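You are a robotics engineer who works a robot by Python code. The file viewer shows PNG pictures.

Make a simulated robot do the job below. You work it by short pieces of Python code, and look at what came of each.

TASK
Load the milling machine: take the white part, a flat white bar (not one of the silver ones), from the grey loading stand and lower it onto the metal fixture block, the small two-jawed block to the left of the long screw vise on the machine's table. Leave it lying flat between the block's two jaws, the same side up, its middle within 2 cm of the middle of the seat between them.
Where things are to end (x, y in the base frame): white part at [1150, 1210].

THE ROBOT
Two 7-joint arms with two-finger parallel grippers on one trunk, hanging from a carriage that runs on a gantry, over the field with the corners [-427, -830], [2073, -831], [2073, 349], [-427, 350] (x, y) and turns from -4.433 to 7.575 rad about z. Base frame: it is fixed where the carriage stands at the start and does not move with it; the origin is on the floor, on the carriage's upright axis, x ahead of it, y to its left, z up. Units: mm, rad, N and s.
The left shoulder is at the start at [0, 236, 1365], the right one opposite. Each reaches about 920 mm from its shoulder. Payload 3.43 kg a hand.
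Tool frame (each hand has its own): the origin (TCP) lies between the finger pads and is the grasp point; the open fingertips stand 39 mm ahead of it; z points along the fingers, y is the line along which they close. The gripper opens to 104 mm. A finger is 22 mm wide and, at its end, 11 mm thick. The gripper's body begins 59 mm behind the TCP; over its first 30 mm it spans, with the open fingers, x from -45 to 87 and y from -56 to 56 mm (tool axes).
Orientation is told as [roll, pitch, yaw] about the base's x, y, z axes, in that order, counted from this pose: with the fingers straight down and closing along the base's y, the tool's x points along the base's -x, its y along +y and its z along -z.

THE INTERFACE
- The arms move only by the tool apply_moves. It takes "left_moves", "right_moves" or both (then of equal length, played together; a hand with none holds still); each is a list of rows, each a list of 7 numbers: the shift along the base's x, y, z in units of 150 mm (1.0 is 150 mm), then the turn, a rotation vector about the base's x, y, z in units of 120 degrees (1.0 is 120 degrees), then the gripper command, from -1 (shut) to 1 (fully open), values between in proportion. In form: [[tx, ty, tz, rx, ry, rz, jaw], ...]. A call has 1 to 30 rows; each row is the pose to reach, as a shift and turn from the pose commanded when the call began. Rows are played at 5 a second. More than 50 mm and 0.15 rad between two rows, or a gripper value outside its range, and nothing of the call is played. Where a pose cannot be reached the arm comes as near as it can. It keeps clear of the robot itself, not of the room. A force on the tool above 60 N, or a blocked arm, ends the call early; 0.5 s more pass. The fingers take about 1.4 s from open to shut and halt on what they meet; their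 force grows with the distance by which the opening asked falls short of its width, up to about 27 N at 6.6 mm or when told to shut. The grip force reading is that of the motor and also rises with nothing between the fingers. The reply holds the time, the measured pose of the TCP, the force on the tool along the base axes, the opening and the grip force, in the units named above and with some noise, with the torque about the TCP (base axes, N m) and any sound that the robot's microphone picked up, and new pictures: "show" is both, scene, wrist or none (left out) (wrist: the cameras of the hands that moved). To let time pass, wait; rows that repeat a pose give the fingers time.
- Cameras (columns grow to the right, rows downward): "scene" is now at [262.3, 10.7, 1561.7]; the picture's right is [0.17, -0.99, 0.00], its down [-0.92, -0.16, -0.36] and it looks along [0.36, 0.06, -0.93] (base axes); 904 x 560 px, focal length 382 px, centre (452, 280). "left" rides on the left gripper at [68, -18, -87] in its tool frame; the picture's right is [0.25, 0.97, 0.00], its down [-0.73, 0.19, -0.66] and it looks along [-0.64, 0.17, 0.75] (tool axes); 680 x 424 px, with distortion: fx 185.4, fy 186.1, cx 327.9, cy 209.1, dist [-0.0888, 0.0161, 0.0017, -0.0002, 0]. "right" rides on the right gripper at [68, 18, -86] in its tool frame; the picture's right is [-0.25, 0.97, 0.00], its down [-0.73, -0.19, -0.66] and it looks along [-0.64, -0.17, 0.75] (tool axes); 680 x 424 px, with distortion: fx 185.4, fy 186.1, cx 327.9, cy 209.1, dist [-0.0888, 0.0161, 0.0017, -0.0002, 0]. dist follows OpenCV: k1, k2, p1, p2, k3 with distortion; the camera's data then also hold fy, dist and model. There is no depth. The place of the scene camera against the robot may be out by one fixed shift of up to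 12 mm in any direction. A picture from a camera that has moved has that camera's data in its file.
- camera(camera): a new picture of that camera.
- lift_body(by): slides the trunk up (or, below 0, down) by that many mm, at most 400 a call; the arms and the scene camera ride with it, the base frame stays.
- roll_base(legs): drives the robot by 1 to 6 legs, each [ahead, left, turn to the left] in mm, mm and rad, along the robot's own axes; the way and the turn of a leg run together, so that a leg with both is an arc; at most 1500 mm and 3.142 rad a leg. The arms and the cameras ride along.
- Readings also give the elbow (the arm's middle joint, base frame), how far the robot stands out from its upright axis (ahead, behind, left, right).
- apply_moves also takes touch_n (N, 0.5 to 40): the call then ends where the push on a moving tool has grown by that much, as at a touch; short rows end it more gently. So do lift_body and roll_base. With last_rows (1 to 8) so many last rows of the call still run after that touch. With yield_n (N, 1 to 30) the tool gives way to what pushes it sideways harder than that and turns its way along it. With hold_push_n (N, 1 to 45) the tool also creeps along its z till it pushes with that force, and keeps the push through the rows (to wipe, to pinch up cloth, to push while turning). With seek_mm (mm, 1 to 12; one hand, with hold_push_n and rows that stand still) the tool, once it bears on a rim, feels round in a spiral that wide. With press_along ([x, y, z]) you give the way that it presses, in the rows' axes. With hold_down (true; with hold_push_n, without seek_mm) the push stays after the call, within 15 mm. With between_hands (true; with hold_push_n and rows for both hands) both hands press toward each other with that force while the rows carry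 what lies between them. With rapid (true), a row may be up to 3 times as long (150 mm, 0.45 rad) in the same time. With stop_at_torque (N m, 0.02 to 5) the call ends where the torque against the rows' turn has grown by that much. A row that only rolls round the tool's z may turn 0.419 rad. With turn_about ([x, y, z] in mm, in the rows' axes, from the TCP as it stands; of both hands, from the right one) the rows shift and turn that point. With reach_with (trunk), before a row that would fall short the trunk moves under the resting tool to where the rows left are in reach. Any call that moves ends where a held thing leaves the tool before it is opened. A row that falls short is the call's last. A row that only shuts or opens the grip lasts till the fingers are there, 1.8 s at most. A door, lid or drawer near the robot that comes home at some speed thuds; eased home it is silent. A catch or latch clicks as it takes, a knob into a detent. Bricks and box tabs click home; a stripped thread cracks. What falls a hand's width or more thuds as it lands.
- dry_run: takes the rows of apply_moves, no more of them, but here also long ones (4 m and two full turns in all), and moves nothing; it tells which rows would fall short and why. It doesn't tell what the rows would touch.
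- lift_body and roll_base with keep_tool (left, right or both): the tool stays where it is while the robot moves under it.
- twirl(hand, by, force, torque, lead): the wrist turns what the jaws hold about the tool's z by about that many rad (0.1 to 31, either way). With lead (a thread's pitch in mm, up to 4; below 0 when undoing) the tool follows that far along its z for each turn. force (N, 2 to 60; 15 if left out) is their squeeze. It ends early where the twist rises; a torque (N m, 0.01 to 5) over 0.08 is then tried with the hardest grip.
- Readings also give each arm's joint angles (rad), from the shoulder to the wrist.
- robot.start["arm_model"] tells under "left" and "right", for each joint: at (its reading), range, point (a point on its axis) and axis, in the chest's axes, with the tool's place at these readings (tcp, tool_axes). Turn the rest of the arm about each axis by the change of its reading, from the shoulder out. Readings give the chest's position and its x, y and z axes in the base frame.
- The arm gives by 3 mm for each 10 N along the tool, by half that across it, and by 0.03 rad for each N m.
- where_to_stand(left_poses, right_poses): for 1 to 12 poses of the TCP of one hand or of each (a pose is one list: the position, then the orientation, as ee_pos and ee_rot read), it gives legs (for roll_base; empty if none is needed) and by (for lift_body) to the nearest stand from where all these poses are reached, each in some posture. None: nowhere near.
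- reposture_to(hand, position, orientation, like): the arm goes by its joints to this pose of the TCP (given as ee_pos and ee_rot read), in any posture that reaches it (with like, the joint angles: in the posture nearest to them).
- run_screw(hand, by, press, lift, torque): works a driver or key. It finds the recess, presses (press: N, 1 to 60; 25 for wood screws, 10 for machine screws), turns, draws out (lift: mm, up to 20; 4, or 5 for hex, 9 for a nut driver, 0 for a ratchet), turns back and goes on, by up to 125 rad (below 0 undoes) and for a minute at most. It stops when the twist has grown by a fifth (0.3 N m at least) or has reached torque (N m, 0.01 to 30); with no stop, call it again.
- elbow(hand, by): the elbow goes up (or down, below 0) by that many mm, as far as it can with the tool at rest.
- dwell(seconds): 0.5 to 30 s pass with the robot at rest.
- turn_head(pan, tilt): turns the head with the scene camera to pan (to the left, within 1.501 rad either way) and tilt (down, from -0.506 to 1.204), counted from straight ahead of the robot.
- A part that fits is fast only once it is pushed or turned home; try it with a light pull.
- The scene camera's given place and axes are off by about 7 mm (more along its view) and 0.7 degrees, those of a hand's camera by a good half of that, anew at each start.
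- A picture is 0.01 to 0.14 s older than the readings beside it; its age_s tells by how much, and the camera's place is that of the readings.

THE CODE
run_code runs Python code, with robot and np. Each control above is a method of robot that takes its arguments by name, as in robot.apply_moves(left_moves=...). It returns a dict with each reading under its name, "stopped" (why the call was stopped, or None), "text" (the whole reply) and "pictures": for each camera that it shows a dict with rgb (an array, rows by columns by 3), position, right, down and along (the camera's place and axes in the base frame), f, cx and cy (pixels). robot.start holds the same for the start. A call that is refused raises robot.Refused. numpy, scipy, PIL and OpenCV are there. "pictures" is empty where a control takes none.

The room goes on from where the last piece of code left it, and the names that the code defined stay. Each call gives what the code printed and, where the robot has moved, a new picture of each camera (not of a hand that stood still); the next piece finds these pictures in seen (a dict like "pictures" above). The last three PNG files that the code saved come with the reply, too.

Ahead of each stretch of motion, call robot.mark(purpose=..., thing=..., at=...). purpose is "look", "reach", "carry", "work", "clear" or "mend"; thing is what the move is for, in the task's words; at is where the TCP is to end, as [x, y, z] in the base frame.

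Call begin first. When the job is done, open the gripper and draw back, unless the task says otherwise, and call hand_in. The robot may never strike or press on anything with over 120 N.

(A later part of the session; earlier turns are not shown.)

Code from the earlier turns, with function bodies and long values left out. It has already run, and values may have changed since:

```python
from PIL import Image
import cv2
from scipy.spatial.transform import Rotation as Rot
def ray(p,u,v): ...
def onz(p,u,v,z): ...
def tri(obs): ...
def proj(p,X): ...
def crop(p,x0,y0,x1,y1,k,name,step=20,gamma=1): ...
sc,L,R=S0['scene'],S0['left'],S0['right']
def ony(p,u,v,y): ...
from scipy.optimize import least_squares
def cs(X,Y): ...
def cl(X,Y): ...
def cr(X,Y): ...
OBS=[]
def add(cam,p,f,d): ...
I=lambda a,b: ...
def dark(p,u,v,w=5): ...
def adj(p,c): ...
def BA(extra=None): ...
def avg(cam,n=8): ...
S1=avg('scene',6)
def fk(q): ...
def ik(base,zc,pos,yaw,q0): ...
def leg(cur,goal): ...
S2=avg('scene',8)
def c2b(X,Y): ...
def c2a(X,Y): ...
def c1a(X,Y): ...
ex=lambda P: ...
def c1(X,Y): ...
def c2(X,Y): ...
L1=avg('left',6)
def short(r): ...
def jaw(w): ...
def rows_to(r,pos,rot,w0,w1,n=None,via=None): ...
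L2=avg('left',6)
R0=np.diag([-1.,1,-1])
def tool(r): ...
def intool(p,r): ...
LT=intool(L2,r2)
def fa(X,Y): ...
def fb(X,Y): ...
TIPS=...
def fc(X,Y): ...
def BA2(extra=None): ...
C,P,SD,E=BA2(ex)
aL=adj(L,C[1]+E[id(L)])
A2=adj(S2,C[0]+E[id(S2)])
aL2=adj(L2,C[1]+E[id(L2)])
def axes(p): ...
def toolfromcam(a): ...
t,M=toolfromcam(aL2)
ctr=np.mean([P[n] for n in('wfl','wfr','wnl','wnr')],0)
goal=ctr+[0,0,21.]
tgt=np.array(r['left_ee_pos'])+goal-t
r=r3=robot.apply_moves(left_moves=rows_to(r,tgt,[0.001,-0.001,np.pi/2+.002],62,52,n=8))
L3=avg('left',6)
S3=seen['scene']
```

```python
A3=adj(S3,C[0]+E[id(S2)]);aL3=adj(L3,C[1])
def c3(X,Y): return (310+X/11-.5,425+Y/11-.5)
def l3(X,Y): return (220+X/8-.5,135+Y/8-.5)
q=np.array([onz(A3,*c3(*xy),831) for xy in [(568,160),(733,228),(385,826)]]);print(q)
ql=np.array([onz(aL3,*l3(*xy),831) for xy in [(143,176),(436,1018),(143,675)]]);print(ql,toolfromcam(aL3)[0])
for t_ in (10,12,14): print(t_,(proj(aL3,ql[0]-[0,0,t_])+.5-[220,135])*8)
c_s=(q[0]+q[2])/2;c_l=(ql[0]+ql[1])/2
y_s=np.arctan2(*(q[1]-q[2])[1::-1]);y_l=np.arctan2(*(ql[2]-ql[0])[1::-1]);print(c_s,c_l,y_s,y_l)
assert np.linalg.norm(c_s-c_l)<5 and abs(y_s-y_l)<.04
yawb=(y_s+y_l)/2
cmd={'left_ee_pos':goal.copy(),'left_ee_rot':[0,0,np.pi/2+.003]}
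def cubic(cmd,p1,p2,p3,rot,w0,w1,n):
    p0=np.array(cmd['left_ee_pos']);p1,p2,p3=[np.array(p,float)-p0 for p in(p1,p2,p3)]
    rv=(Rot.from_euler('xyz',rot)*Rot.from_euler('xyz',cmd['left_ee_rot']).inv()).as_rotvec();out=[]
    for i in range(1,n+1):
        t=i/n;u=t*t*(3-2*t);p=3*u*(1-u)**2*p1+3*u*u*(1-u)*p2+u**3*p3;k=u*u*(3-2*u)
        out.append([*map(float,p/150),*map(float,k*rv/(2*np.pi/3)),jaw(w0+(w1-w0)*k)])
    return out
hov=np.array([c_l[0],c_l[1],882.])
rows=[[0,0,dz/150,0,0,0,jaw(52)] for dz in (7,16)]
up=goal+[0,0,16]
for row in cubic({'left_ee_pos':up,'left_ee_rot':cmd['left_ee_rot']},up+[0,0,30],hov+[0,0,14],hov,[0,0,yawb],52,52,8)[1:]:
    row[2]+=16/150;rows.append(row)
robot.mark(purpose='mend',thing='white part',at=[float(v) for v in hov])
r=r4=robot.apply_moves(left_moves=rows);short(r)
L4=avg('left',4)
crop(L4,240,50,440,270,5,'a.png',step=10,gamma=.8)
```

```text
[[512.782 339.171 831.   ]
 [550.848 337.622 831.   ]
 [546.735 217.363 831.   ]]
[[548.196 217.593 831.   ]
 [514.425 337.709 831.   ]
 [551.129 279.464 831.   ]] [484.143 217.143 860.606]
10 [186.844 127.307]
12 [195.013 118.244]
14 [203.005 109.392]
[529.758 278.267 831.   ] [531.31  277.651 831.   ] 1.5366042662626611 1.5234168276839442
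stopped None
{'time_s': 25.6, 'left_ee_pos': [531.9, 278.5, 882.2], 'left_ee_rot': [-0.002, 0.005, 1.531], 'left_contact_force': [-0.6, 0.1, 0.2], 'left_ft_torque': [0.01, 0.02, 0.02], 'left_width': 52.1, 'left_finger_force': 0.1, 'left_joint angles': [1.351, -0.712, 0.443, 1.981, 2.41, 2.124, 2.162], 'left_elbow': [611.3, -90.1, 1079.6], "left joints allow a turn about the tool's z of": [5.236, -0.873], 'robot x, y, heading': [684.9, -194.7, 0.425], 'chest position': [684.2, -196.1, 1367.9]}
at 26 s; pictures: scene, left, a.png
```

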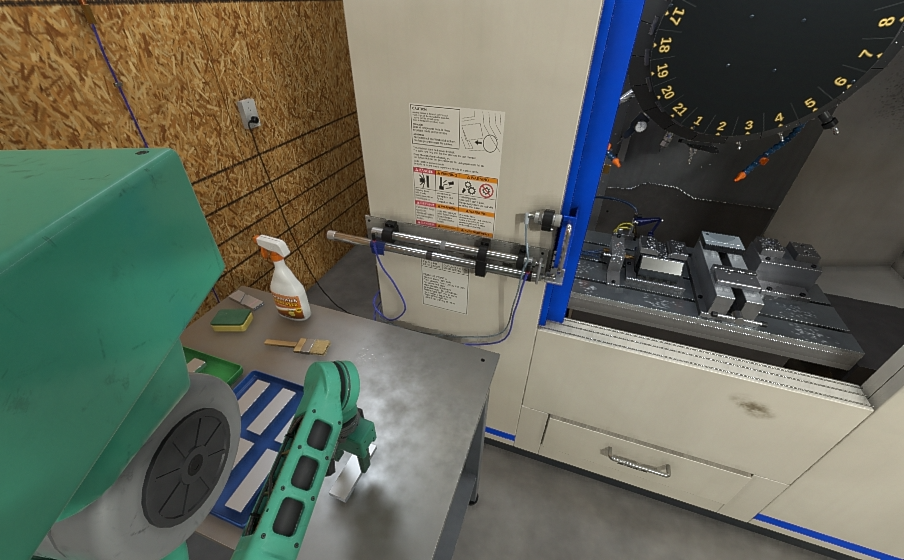

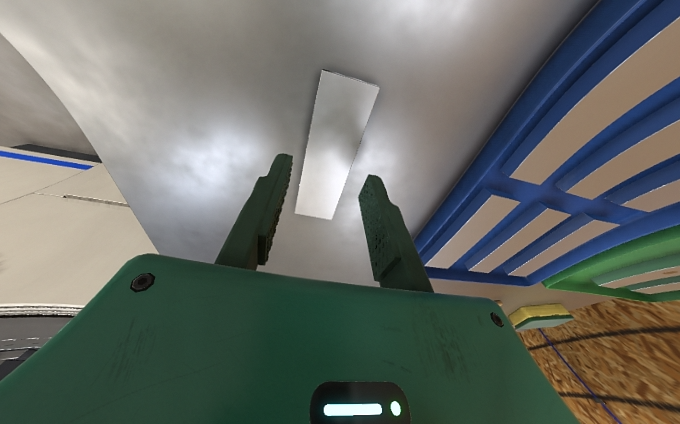

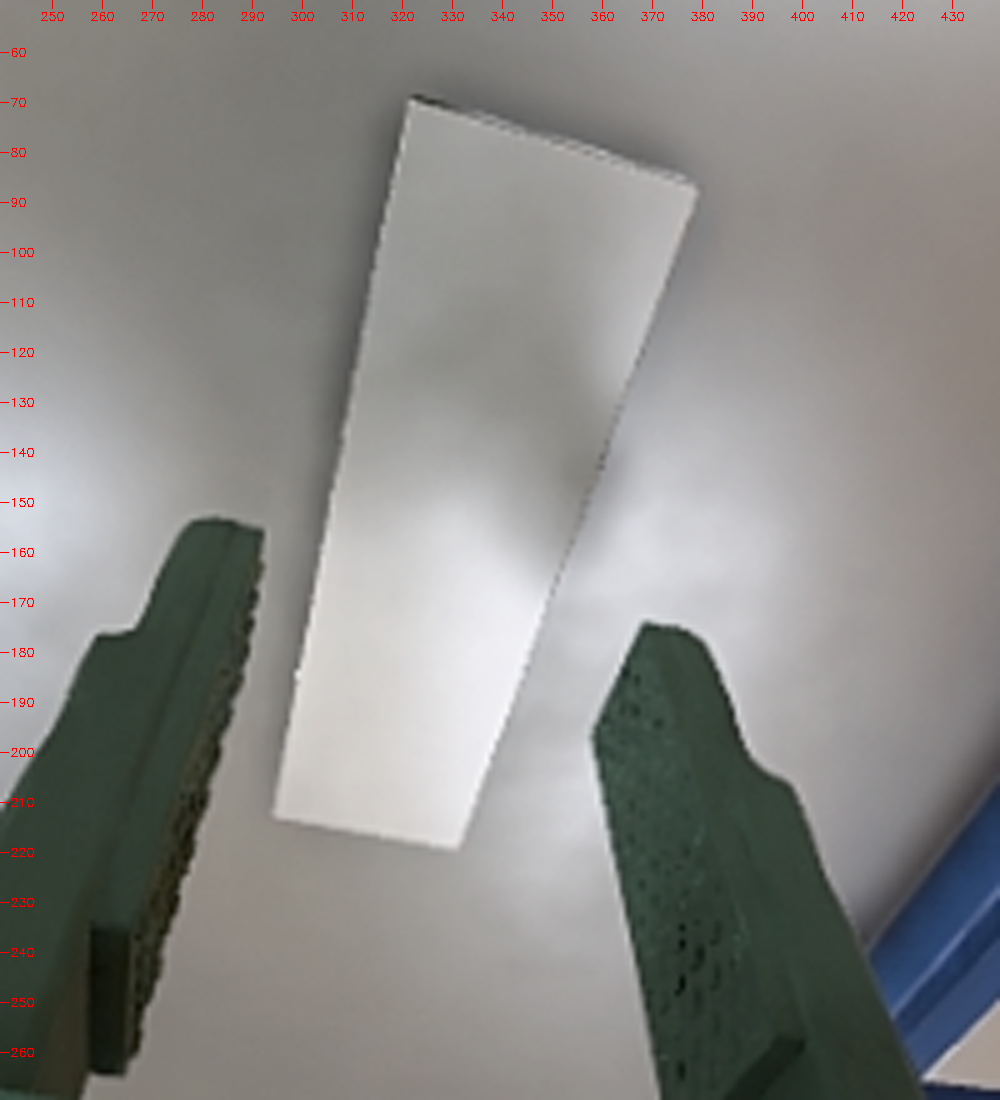

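```python
def l4(X,Y): return (240+X/5-.5,50+Y/5-.5)
LTa=adj(LT,C[1])
def barpose(uvs,z0=50):
    # corners in tool frame: (+x,-y),(+x,+y),(-x,+y),(-x,-y)
    B=np.array([[60,-19,0],[60,19,0],[-60,19,0],[-60,-19,0.]])
    f=lambda x:np.concatenate([proj(LTa,Rot.from_rotvec(x[3:]).apply(b)+x[:3])-uv for b,uv in zip(B,uvs)]+[[x[3]/.02]])
    so=least_squares(f,[0,0,z0,0,0,0]);return so.x,so.fun
uv=[l4(*xy) for xy in [(409,99),(699,187),(461,850),(273,817)]]
print(barpose(uv))
aL4=adj(L4,C[1]);t,M=toolfromcam(aL4);print(t,Rot.from_matrix(M@R0).as_euler('xyz'))
q=np.array([onz(aL4,*p,831) for p in uv]);print(q)
ctr=q.mean(0);ax=q[2]+q[3]-q[0]-q[1];yawb=np.arctan2(ax[1],ax[0]);print(ctr,yawb)
goal=np.array([ctr[0],ctr[1],851.5]);assert np.linalg.norm((goal-t)[:2])<5
cur={'left_ee_pos':np.array([t[0],t[1],882.]),'left_ee_rot':[0,0,Rot.from_matrix(M@R0).as_euler('xyz')[2]]}
robot.mark(purpose='reach',thing='white part',at=[float(v) for v in goal])
r=r5=robot.apply_moves(left_moves=rows_to(cur,goal,[0,0,yawb],52,52,n=6),touch_n=6);short(r)
L5=avg('left',4)
crop(L5,240,50,440,270,5,'a.png',step=10,gamma=.8)
```

```text
(array([ 0.855, -0.272, 50.705,  0.001, -0.006, -0.013]), array([-0.019, -0.066, -0.012,  0.04 , -0.155,  0.105,  0.198, -0.061,  0.055]))
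[531.318 278.132 881.237] [0.    0.003 1.53 ]
[[548.86  216.656 831.   ]
 [511.073 217.628 831.   ]
 [514.103 337.183 831.   ]
 [552.311 336.482 831.   ]]
[531.587 276.987 831.   ] 1.543730213487916
stopped None
{'time_s': 27.3, 'left_ee_pos': [531.9, 276.9, 850.5], 'left_ee_rot': [-0.002, 0.003, 1.539], 'left_contact_force': [-0.6, 0.2, -0.3], 'left_ft_torque': [0.02, 0.0, 0.01], 'left_width': 52.1, 'left_finger_force': 0.0, 'left_joint angles': [1.351, -0.684, 0.387, 1.936, 2.471, 2.014, 2.234], 'left_elbow': [609.5, -90.3, 1077.4], "left joints allow a turn about the tool's z of": [5.236, -0.698], 'robot x, y, heading': [684.9, -194.7, 0.425], 'chest position': [684.2, -196.2, 1367.9]}
at 27 s; pictures: scene, left, a.png
```

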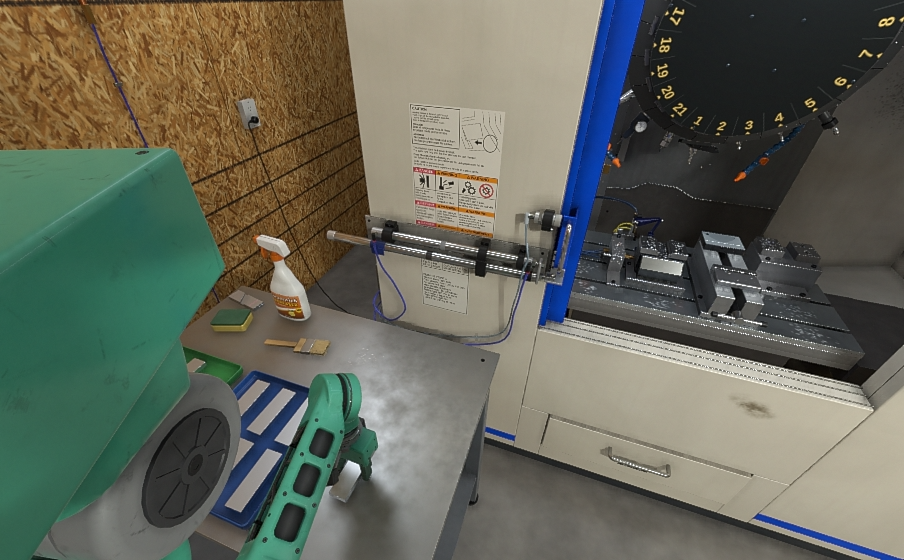

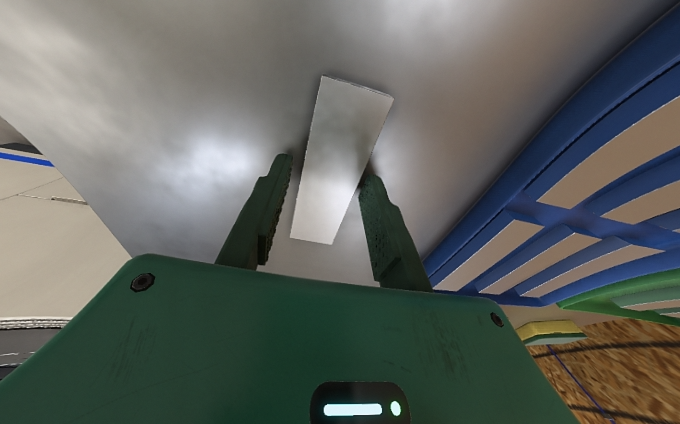

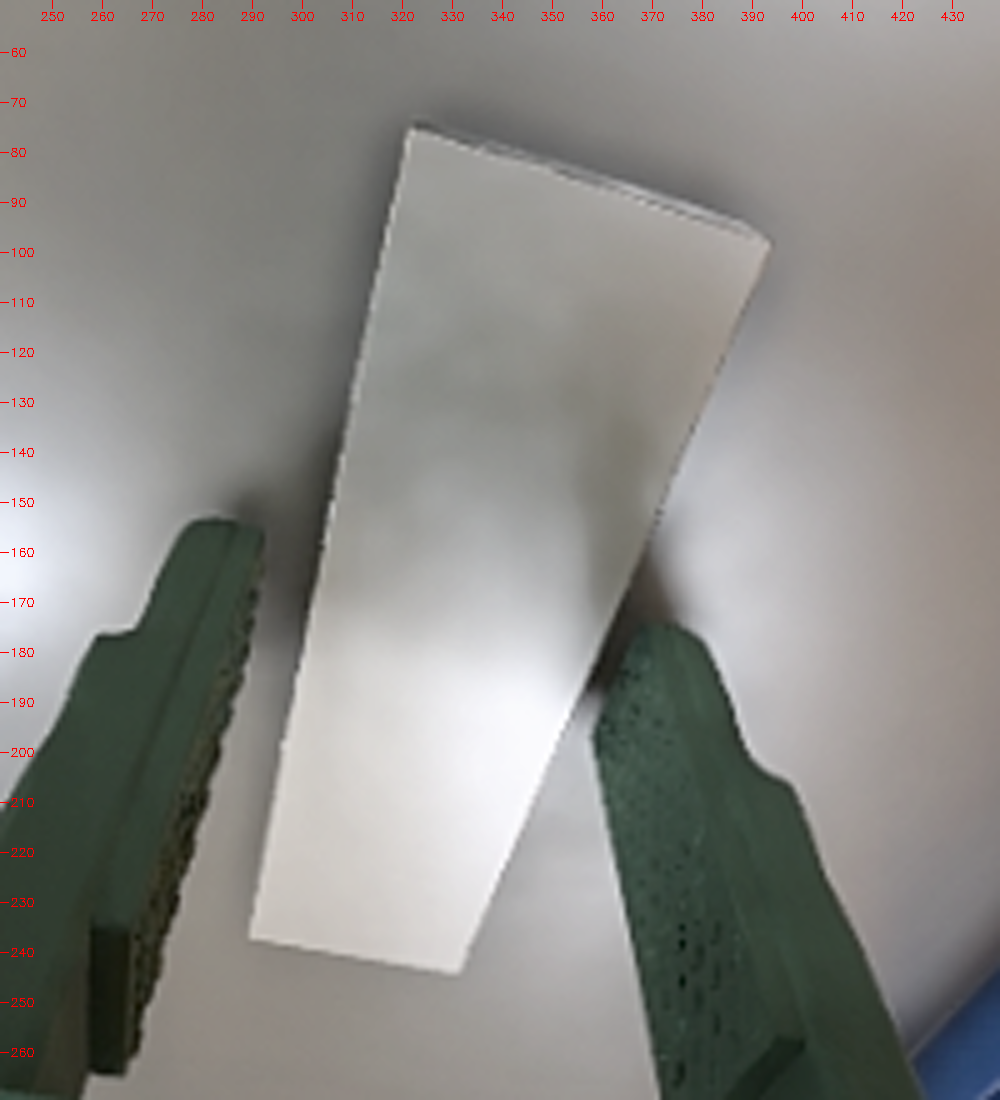

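```python
bp,e=barpose([l4(*xy) for xy in [(409,128),(772,243),(461,975),(248,937)]],20);print(bp,e)
dz=float(np.clip(20.7-bp[2],-1.5,1.5));print(dz)
r=r6=robot.apply_moves(left_moves=[[0,0,dz/150,0,0,0,-1]]*2);short(r)
L6=avg('left',4)
crop(L6,240,50,440,270,5,'a.png',step=10,gamma=.8)
```

```text
[-0.173  0.258 19.887 -0.002 -0.001 -0.003] [ 0.007 -0.112 -0.026  0.09  -0.153 -0.169  0.171  0.206 -0.102]
0.813262269852526
stopped None
{'time_s': 28.7, 'left_ee_pos': [531.9, 277.4, 852.4], 'left_ee_rot': [-0.004, 0.003, 1.539], 'left_contact_force': [-0.8, -0.1, 0.2], 'left_ft_torque': [-0.11, -0.02, 0.01], 'left_width': 38.3, 'left_finger_force': 26.1, 'left_joint angles': [1.353, -0.686, 0.389, 1.937, 2.471, 2.018, 2.232], 'left_elbow': [609.5, -90.3, 1077.4], "left joints allow a turn about the tool's z of": [5.236, -0.698], 'robot x, y, heading': [684.9, -194.7, 0.425], 'chest position': [684.2, -196.2, 1367.9]}
at 29 s; pictures: scene, left, a.png
```

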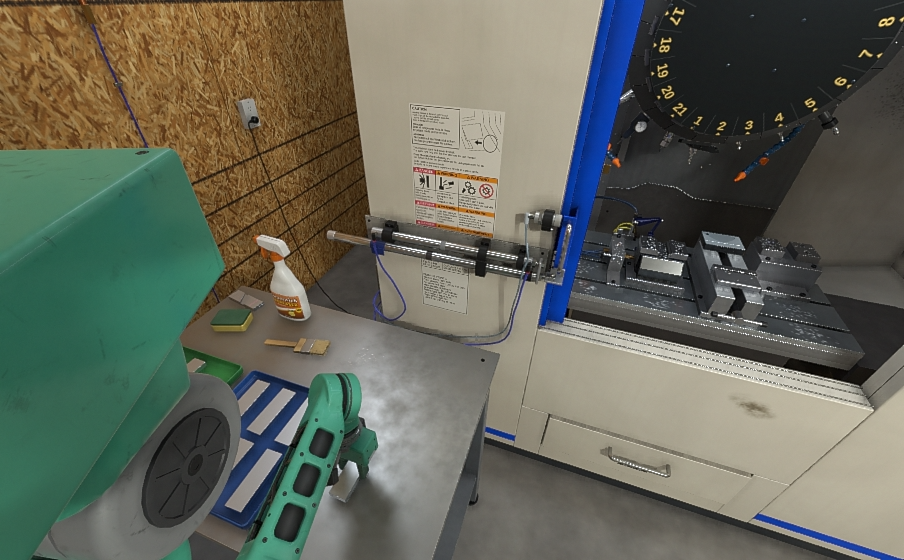

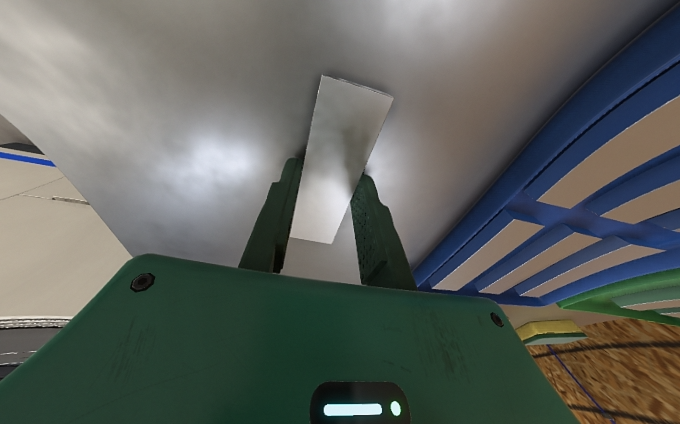

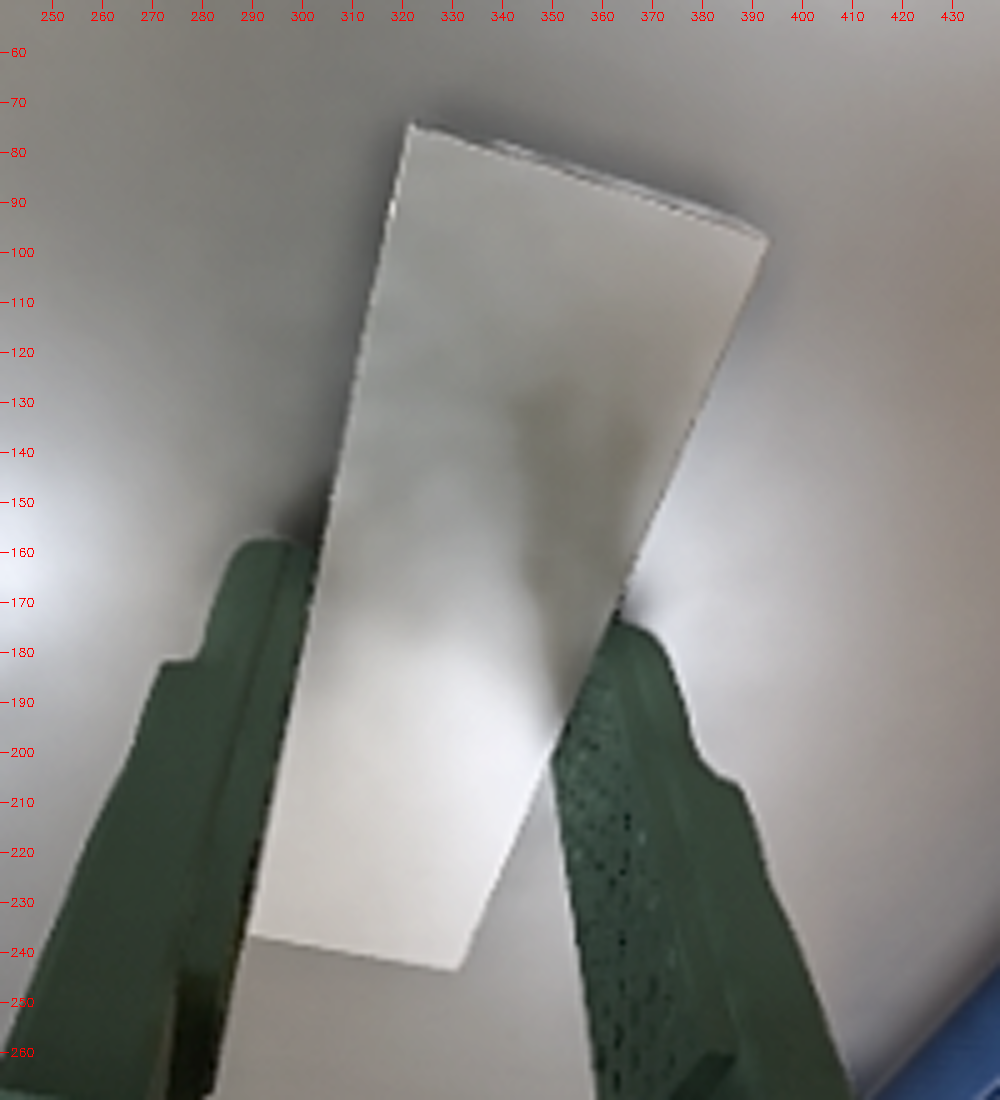

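```python
A1=adj(S1,C[0]+E[id(S1)])
print('handle top',tri([(A1,432,281),(A2,569,226)]),'rod end',tri([(A1,433,328),(A2,561,283)]),'cyl end',tri([(A1,130,464),(A2,328,235)]),'clamp',tri([(A1,368,364),(A2,479,274)]))
robot.mark(purpose='carry',thing='white part',at=[1150,1210,995])
cur={'left_ee_pos':[531.6,277,852],'left_ee_rot':[0,0,1.541]}
rows=rows_to(cur,[580,265,1030],[0,0,np.pi/2],0,0,n=10,via=[531.6,277,950])
print(robot.dry_run(left_moves=rows)['text'])
r=r7=robot.apply_moves(left_moves=rows);short(r)
```

```text
handle top (array([ 847.4,  796.3, 1188.5]), [4.2, 4.2]) rod end (array([ 860.2,  807.7, 1021.4]), [0.1, 0.1]) cyl end (array([ 147.2,  816.6, 1012.6]), [2.0, 2.0]) clamp (array([640.7, 806.2, 998.1]), [3.0, 3.0])
every row is in reach
stopped None
{'time_s': 31.1, 'left_ee_pos': [581.6, 265.0, 1028.7], 'left_ee_rot': [-0.002, 0.002, 1.568], 'left_contact_force': [0.5, -0.1, -1.7], 'left_ft_torque': [0.01, 0.0, -0.01], 'left_width': 38.3, 'left_finger_force': 26.4, 'left_joint angles': [1.168, -0.949, 0.869, 2.112, 1.936, 2.766, 1.908], 'left_elbow': [587.2, -88.8, 1113.4], "left joints allow a turn about the tool's z of": [5.061, -1.047], 'robot x, y, heading': [684.9, -194.7, 0.425], 'chest position': [684.2, -196.3, 1367.9]}
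at 31 s; pictures: scene, left
```

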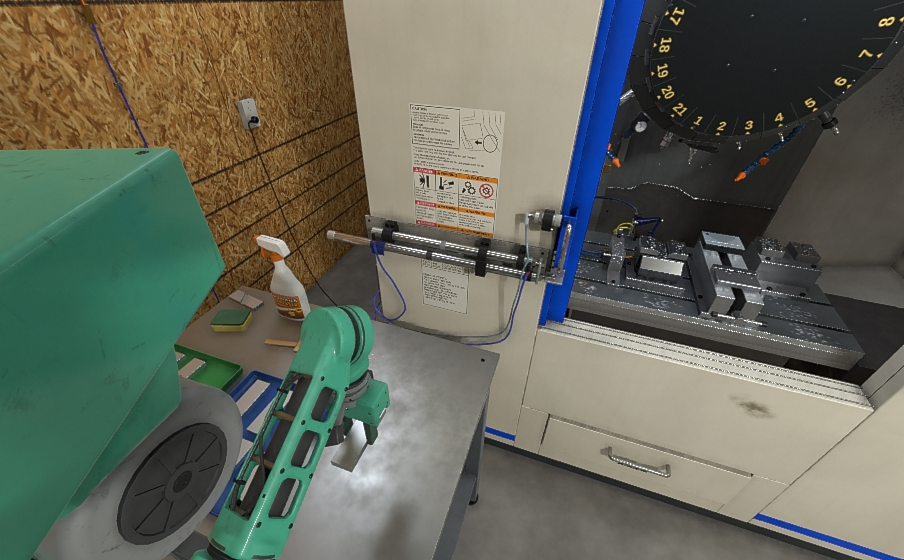

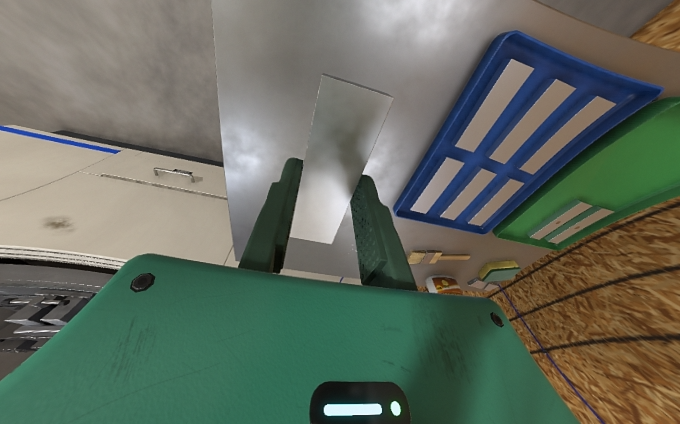

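```python
robot.mark(purpose='carry',thing='white part',at=[1152,803,1030])
r=r8=robot.roll_base(legs=[leg(np.array(r['robot x, y, heading']),[1255,343,.425])]);short(r)
S4=avg('scene',8);A4=adj(S4,C[0]);u,v=proj(A4,[1150,1210,960]).astype(int);print(u,v)
crop(S4,u-55,v-40,u+55,v+60,11,'a.png',step=10,gamma=.75)
```

```text
stopped None
{'time_s': 35.6, 'left_ee_pos': [1147.7, 802.8, 1029.3], 'left_ee_rot': [-0.002, 0.002, 1.568], 'left_contact_force': [0.0, 0.8, -1.8], 'left_ft_torque': [0.04, -0.04, -0.02], 'left_width': 38.3, 'left_finger_force': 26.3, 'left_joint angles': [1.169, -0.951, 0.871, 2.112, 1.936, 2.766, 1.906], 'left_elbow': [1157.5, 454.3, 1111.5], 'robot x, y, heading': [1253.8, 344.0, 0.422], 'chest position': [1251.5, 342.9, 1367.5]}
442 309
at 36 s; pictures: scene, right, left, a.png
```

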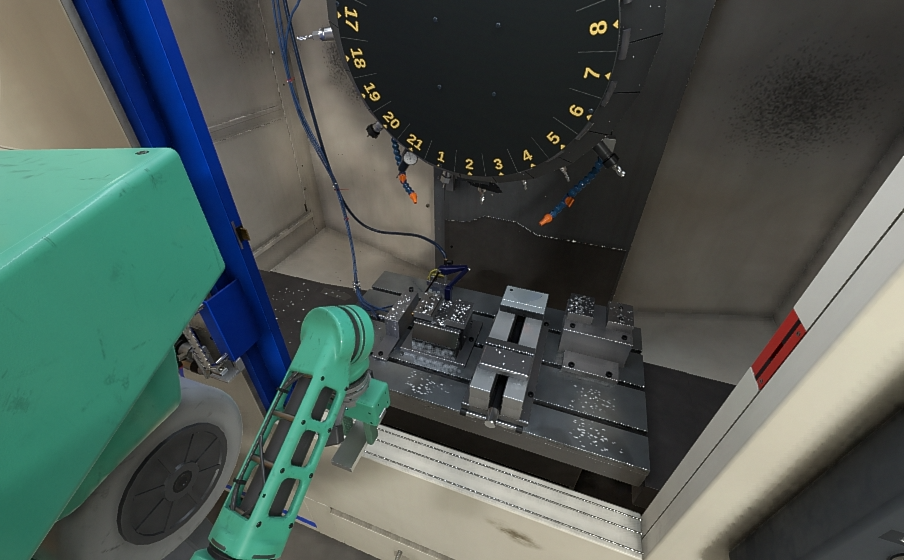

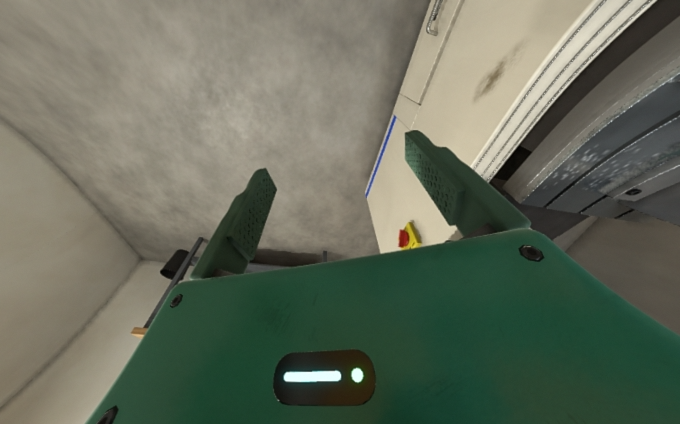

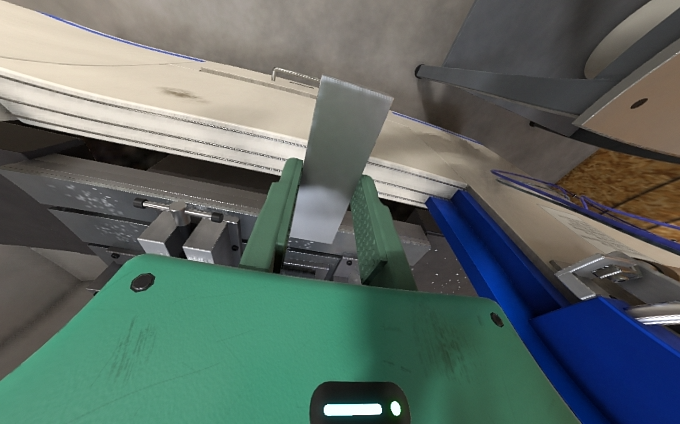

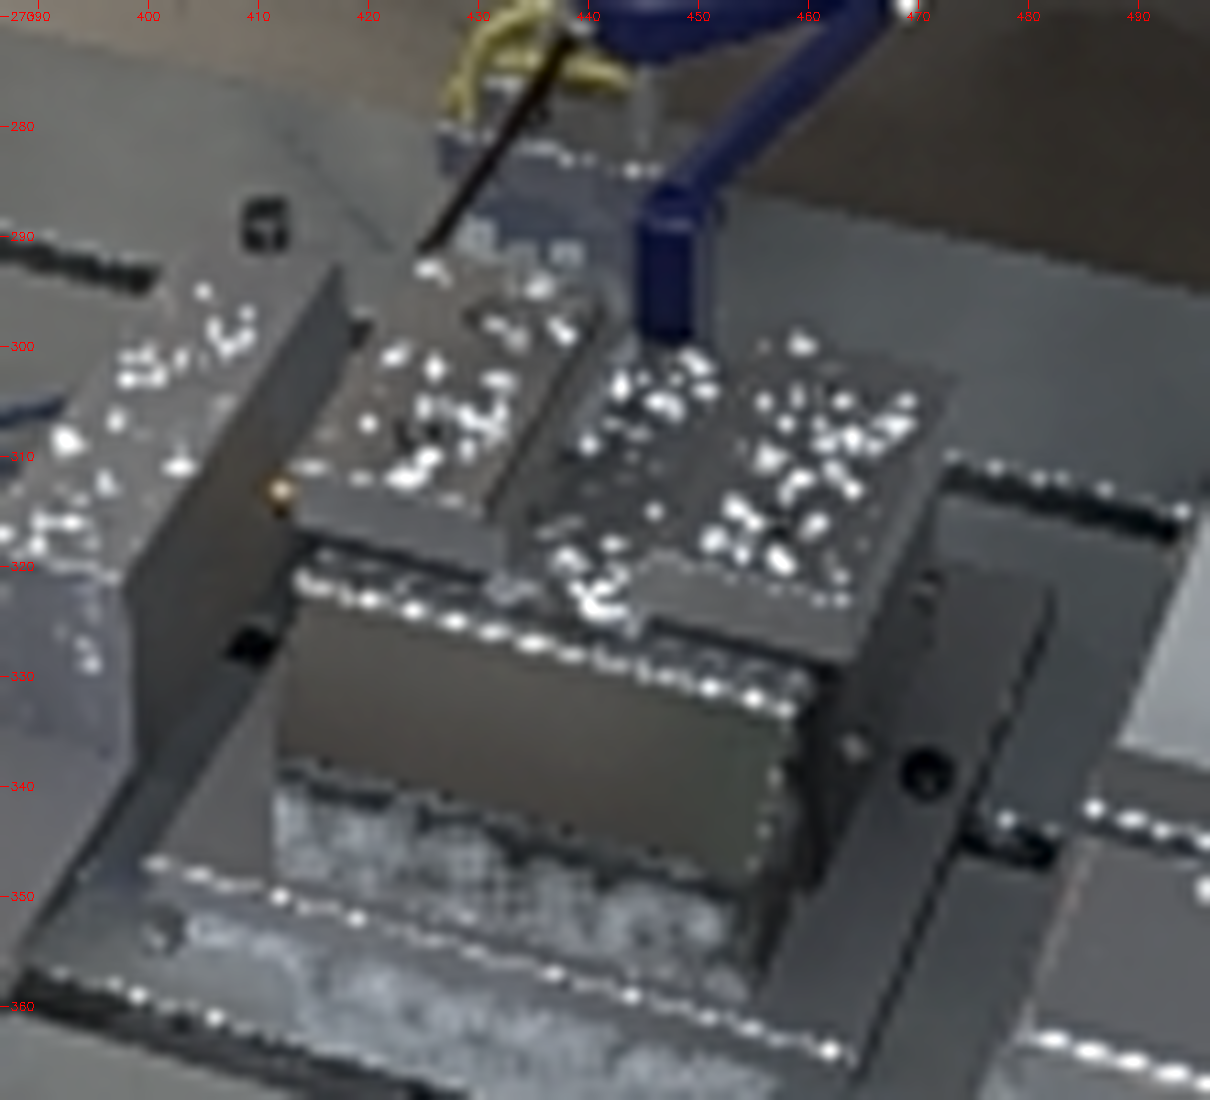

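```python
def c4(X,Y): return (387+X/11-.5,269+Y/11-.5)
def c2c(X,Y): return (630+X/20-.5,228+Y/20-.5)
add(0,S4,c4,dict(chTR=(797,712),chBR=(752,893),chBL=(275,765),chTL=(292,576),jRfr=(866,607),jLfr=(484,510)))
add(0,S2,c2c,dict(chTL=(252,562),jRfr=(1160,545),jLfr=(535,440)))
C,P,SD,E=BA2(ex);print(C);print(np.array(list(E.values())))
for n in P:
    if n[0] in 'cjv': print(n,P[n].round(1),SD[n].round(1))
A2=adj(S2,C[0]+E[id(S2)]);A4=adj(S4,C[0]+E[id(S4)]);LTa=adj(LT,C[1])
print('stop top',tri([(A2,*c2c(410,110)),(A4,*c4(675,205))]))
print('stop knee',tri([(A2,661.7,220),(A4,469,269)]))
print('rod tip',tri([(A2,*c2c(95,235)),(A4,*c4(425,250))]))
print('2',tri([(A2,*c2(594,103)),(A4,469,172)]))
z=P['jRfr'][2]
print([onz(A4,*c4(*xy),z).round(0) for xy in [(298,465),(484,510),(603,300),(425,255),(655,552),(866,607),(962,378)]])
yy=tri([(A2,*c2c(410,110)),(A4,*c4(675,205))])[0][1]
print(ony(A4,*c4(665,345),yy-7))
crop(S4,400,130,560,240,8,'a.png',step=10,gamma=.6)
```

```text
cost 45.484522260373396 266 [-0.572  0.572  0.003 -0.178]
big 0 sillR [-0.272 -0.847]
tips [ 0.002 -0.162 -0.2    0.01  -0.336  0.056  0.284 -0.105  0.188  0.08   0.076 -0.108 -0.248  0.132]
[[  7.355   0.838 -22.081   0.      0.007  -0.014]
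 [  0.248  -0.393   1.962   0.003   0.002  -0.002]
 [ -3.913   5.331  -0.918  -0.007  -0.003   0.005]]
[[-0.003 -0.948  0.344  0.002  0.     0.001]
 [ 0.39  -0.136 -0.541  0.    -0.     0.001]
 [-0.176  0.24  -0.018 -0.    -0.     0.   ]
 [-0.089  0.903 -0.511 -0.002 -0.     0.   ]
 [ 0.065  0.067  0.046  0.    -0.    -0.001]
 [ 0.713  0.666  0.594 -0.     0.001 -0.001]
 [ 0.087 -0.016  0.043  0.     0.    -0.   ]]
chBL [1093.4 1132.9  910.6] [2.3 2.7 3.2]
chBR [1213.5 1127.7  915.9] [2.2 3.1 3.5]
chTL [1090.9 1153.4  949.1] [2.4 3.3 3.5]
chTR [1214.5 1153.   950.2] [2.3 3.2 3.5]
jLfr [1130.2 1175.   965.8] [2.4 3.5 3.6]
jRfr [1222.6 1176.3  965.2] [2.3 3.8 3.9]
vh [1275.6 1086.8  881.3] [3.2 4.9 4.3]
stop top (array([1124.8, 1320.2,  947.2]), [0.0, 0.0])
stop knee (array([1162.7, 1399.8,  967. ]), [0.5, 0.5])
rod tip (array([1072.1, 1280.7,  939.3]), [6.1, 6.1])
2 (array([1188.1, 1270.1, 1313.2]), [2.4, 2.4])
[array([1083., 1175.,  965.]), array([1130., 1175.,  965.]), array([1129., 1257.,  965.]), array([1081., 1258.,  965.]), array([1172., 1176.,  965.]), array([1223., 1175.,  965.]), array([1220., 1259.,  965.])]
[1124.957 1313.2    905.056]
at 36 s; pictures: a.png
```

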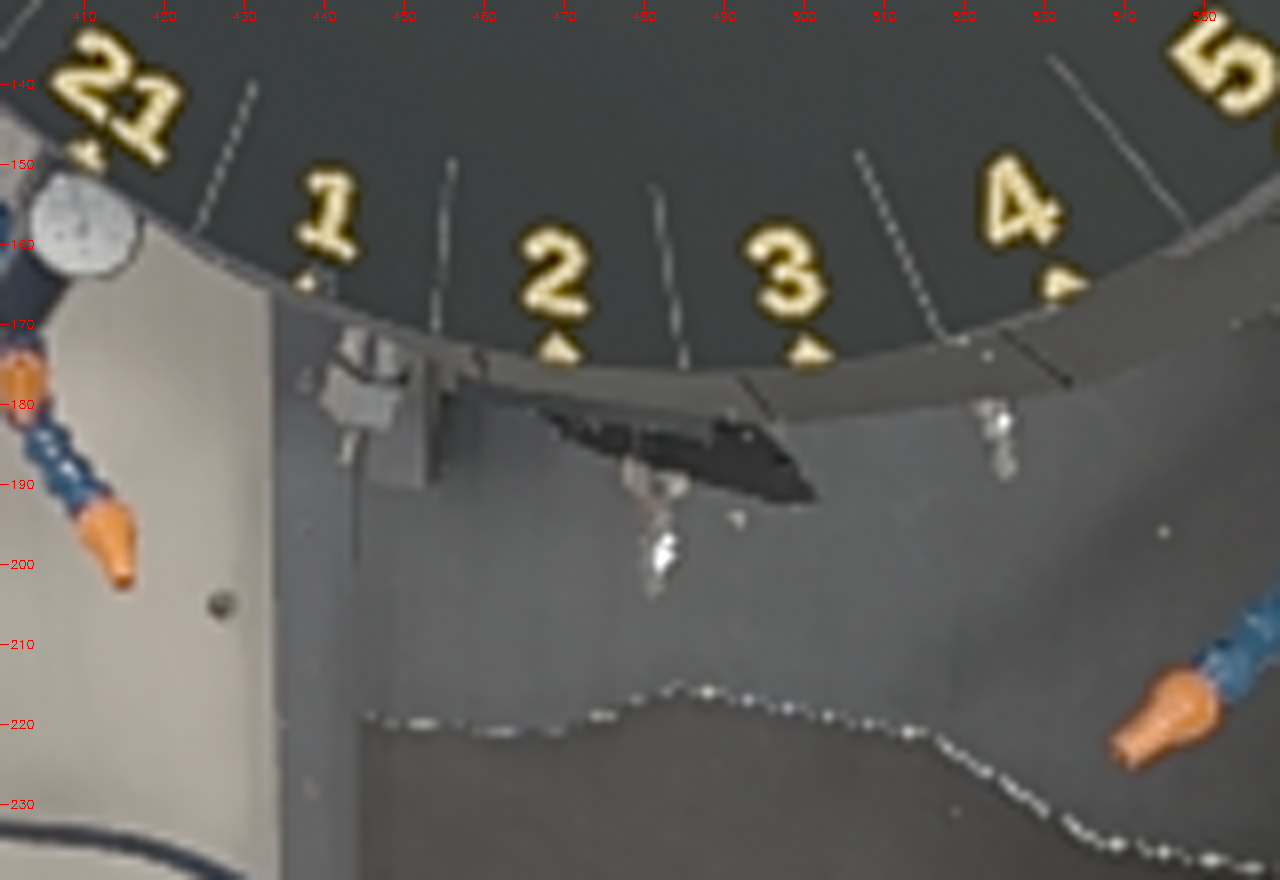

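```python
print('tool1',tri([(A2,*c2(508,192)),(A4,481,204)]),'plate',tri([(A2,717.5,152),(A4,501.5,192)]))
d=robot.dry_run(left_moves=rows_to(r,[1151,1216,992],[0,0,np.pi/2],0,0));print(d['text'])
assert 'every row' in d['text']
robot.mark(purpose='carry',thing='white part',at=[1151,1214,993])
r=r9=robot.apply_moves(left_moves=rows_to(r,[1151,1068,1025],[0,0,np.pi/2],0,0,n=12));short(r)
L9=avg('left',8)
crop(L9,220,190,420,300,7,'a.png',step=10,gamma=.7)
```

```text
tool1 (array([1181.6, 1416.5, 1173.8]), [0.1, 0.1]) plate (array([1239.8, 1384.8, 1230.2]), [0.4, 0.4])
every row is in reach
stopped None
{'time_s': 38.5, 'left_ee_pos': [1151.9, 1070.3, 1025.1], 'left_ee_rot': [-0.002, 0.002, 1.568], 'left_contact_force': [0.3, -0.2, -1.0], 'left_ft_torque': [-0.01, 0.02, 0.01], 'left_width': 38.3, 'left_finger_force': 26.2, 'left_joint angles': [1.15, 0.094, 0.675, 1.229, 2.021, 2.669, 2.011], 'left_elbow': [1151.9, 714.5, 1119.8], "left joints allow a turn about the tool's z of": [5.411, -1.047], 'robot x, y, heading': [1254.0, 344.2, 0.422], 'chest position': [1251.6, 342.9, 1367.5]}
at 38 s; pictures: scene, left, a.png
```

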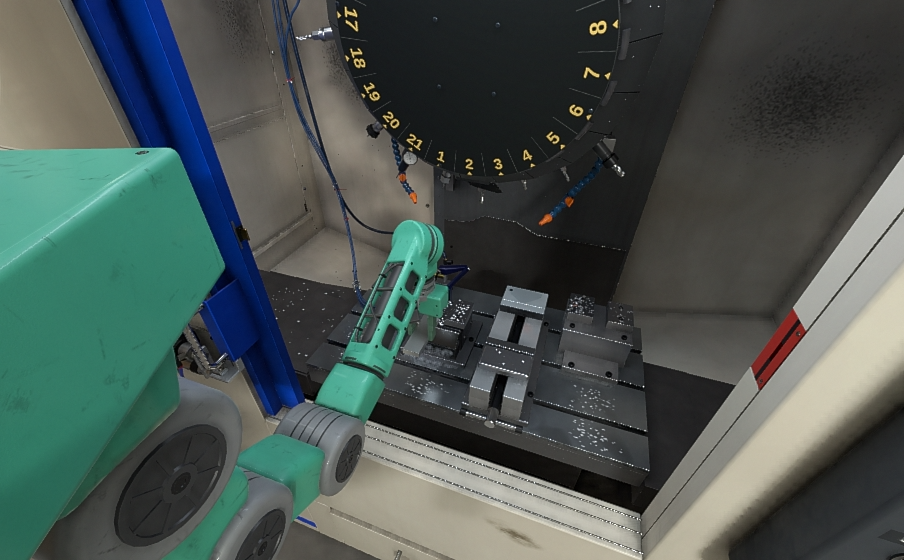

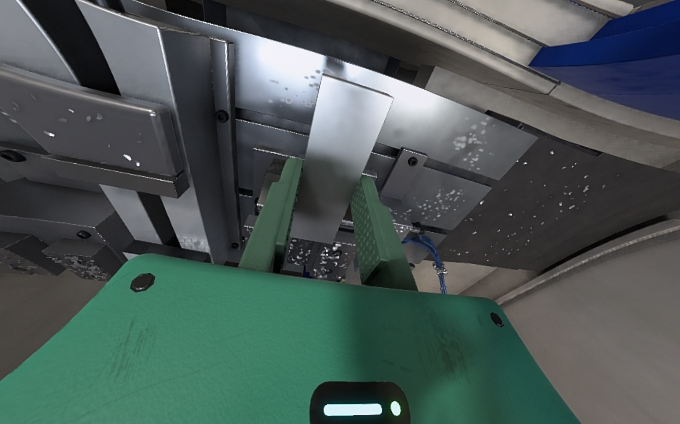

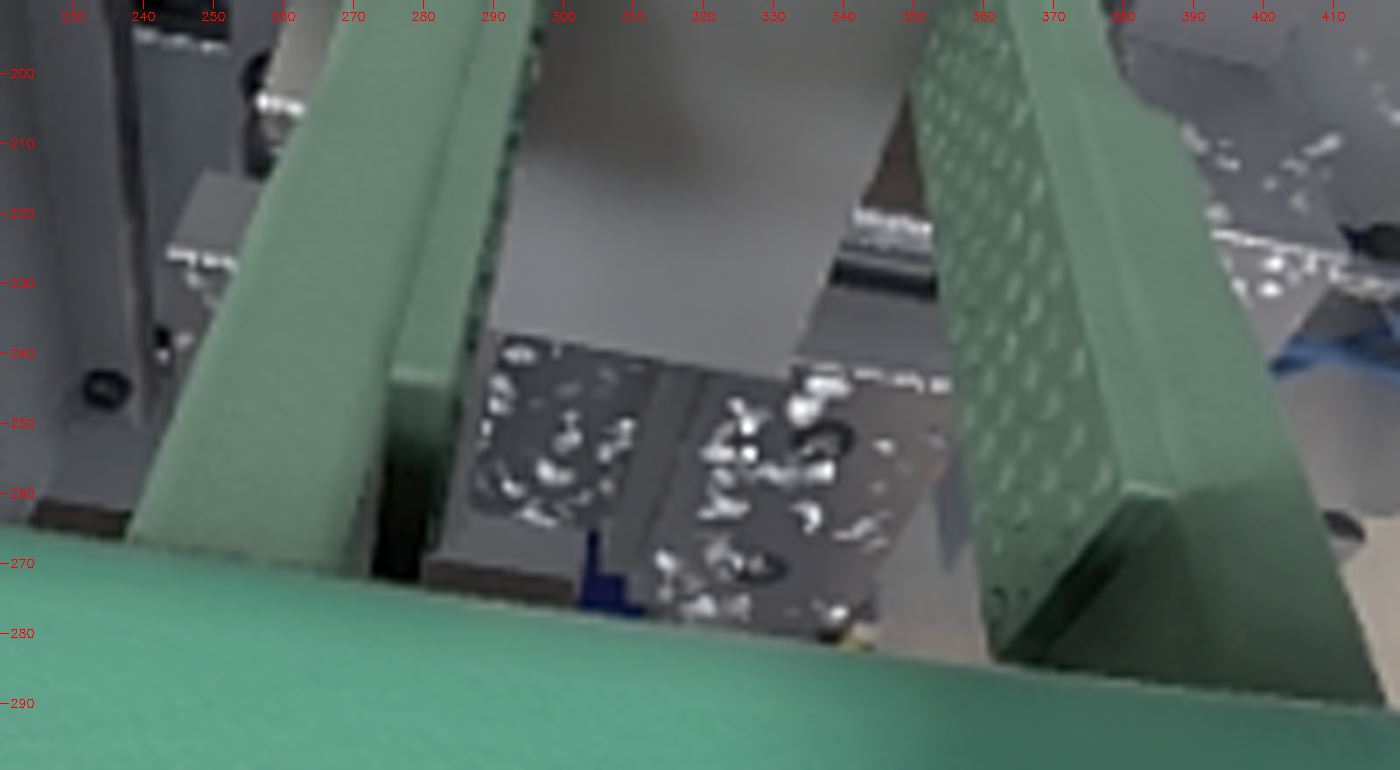

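```python
L9=avg('left',16);aL9=adj(L9,C[1]);t9,M9=toolfromcam(aL9);print(t9,Rot.from_matrix(M9@R0).as_euler('xyz'))
def ortho(p,x0,x1,y0,y1,z,k,name,lo=30,hi=140):
    xs,ys=np.meshgrid(x0+np.arange(int((x1-x0)*k))/k,y1-np.arange(int((y1-y0)*k))/k)
    uv=proj(p,np.stack([xs,ys,np.full_like(xs,z)],-1)).astype(np.float32)
    im=cv2.remap(p['rgb'].astype(np.float32),uv[0],uv[1],cv2.INTER_CUBIC)
    im=np.ascontiguousarray((np.clip((im-lo)/(hi-lo),0,1)*255).astype(np.uint8))
    for x in range(x0+10,x1,10):
        X=int((x-x0)*k);cv2.line(im,(X,0),(X,8),(255,0,0),1);cv2.putText(im,str(x),(X-15,20),0,.4,(255,0,0),1)
    for y in range(y0+10,y1,10):
        Y=int((y1-y)*k);cv2.line(im,(0,Y),(8,Y),(255,0,0),1);cv2.putText(im,str(y),(10,Y+4),0,.4,(255,0,0),1)
    Image.fromarray(im).save(name)
ortho(aL9,1060,1250,1130,1280,965,7,'a.png',20,110)
ortho(A4,1060,1250,1130,1280,965,7,'b.png',20,110)
q=dict(L9);q['rgb']=(np.clip((L9['rgb']-25.)/65,0,1)*255).astype(np.uint8);crop(q,270,225,360,285,15,'c.png',step=5)
def l9(X,Y): return (220+X/7-.5,190+Y/7-.5)
print(tri([(aL9,*l9(163,250)),(A4,*c4(866,607)),(A2,*c2c(1160,545))]))
```

```text
[1150.444 1068.473 1023.839] [-0.     0.004  1.57 ]
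(array([1222.9, 1172.9,  965.9]), [3.4, 1.4, 2.6])
at 38 s; pictures: a.png, b.png, c.png
```

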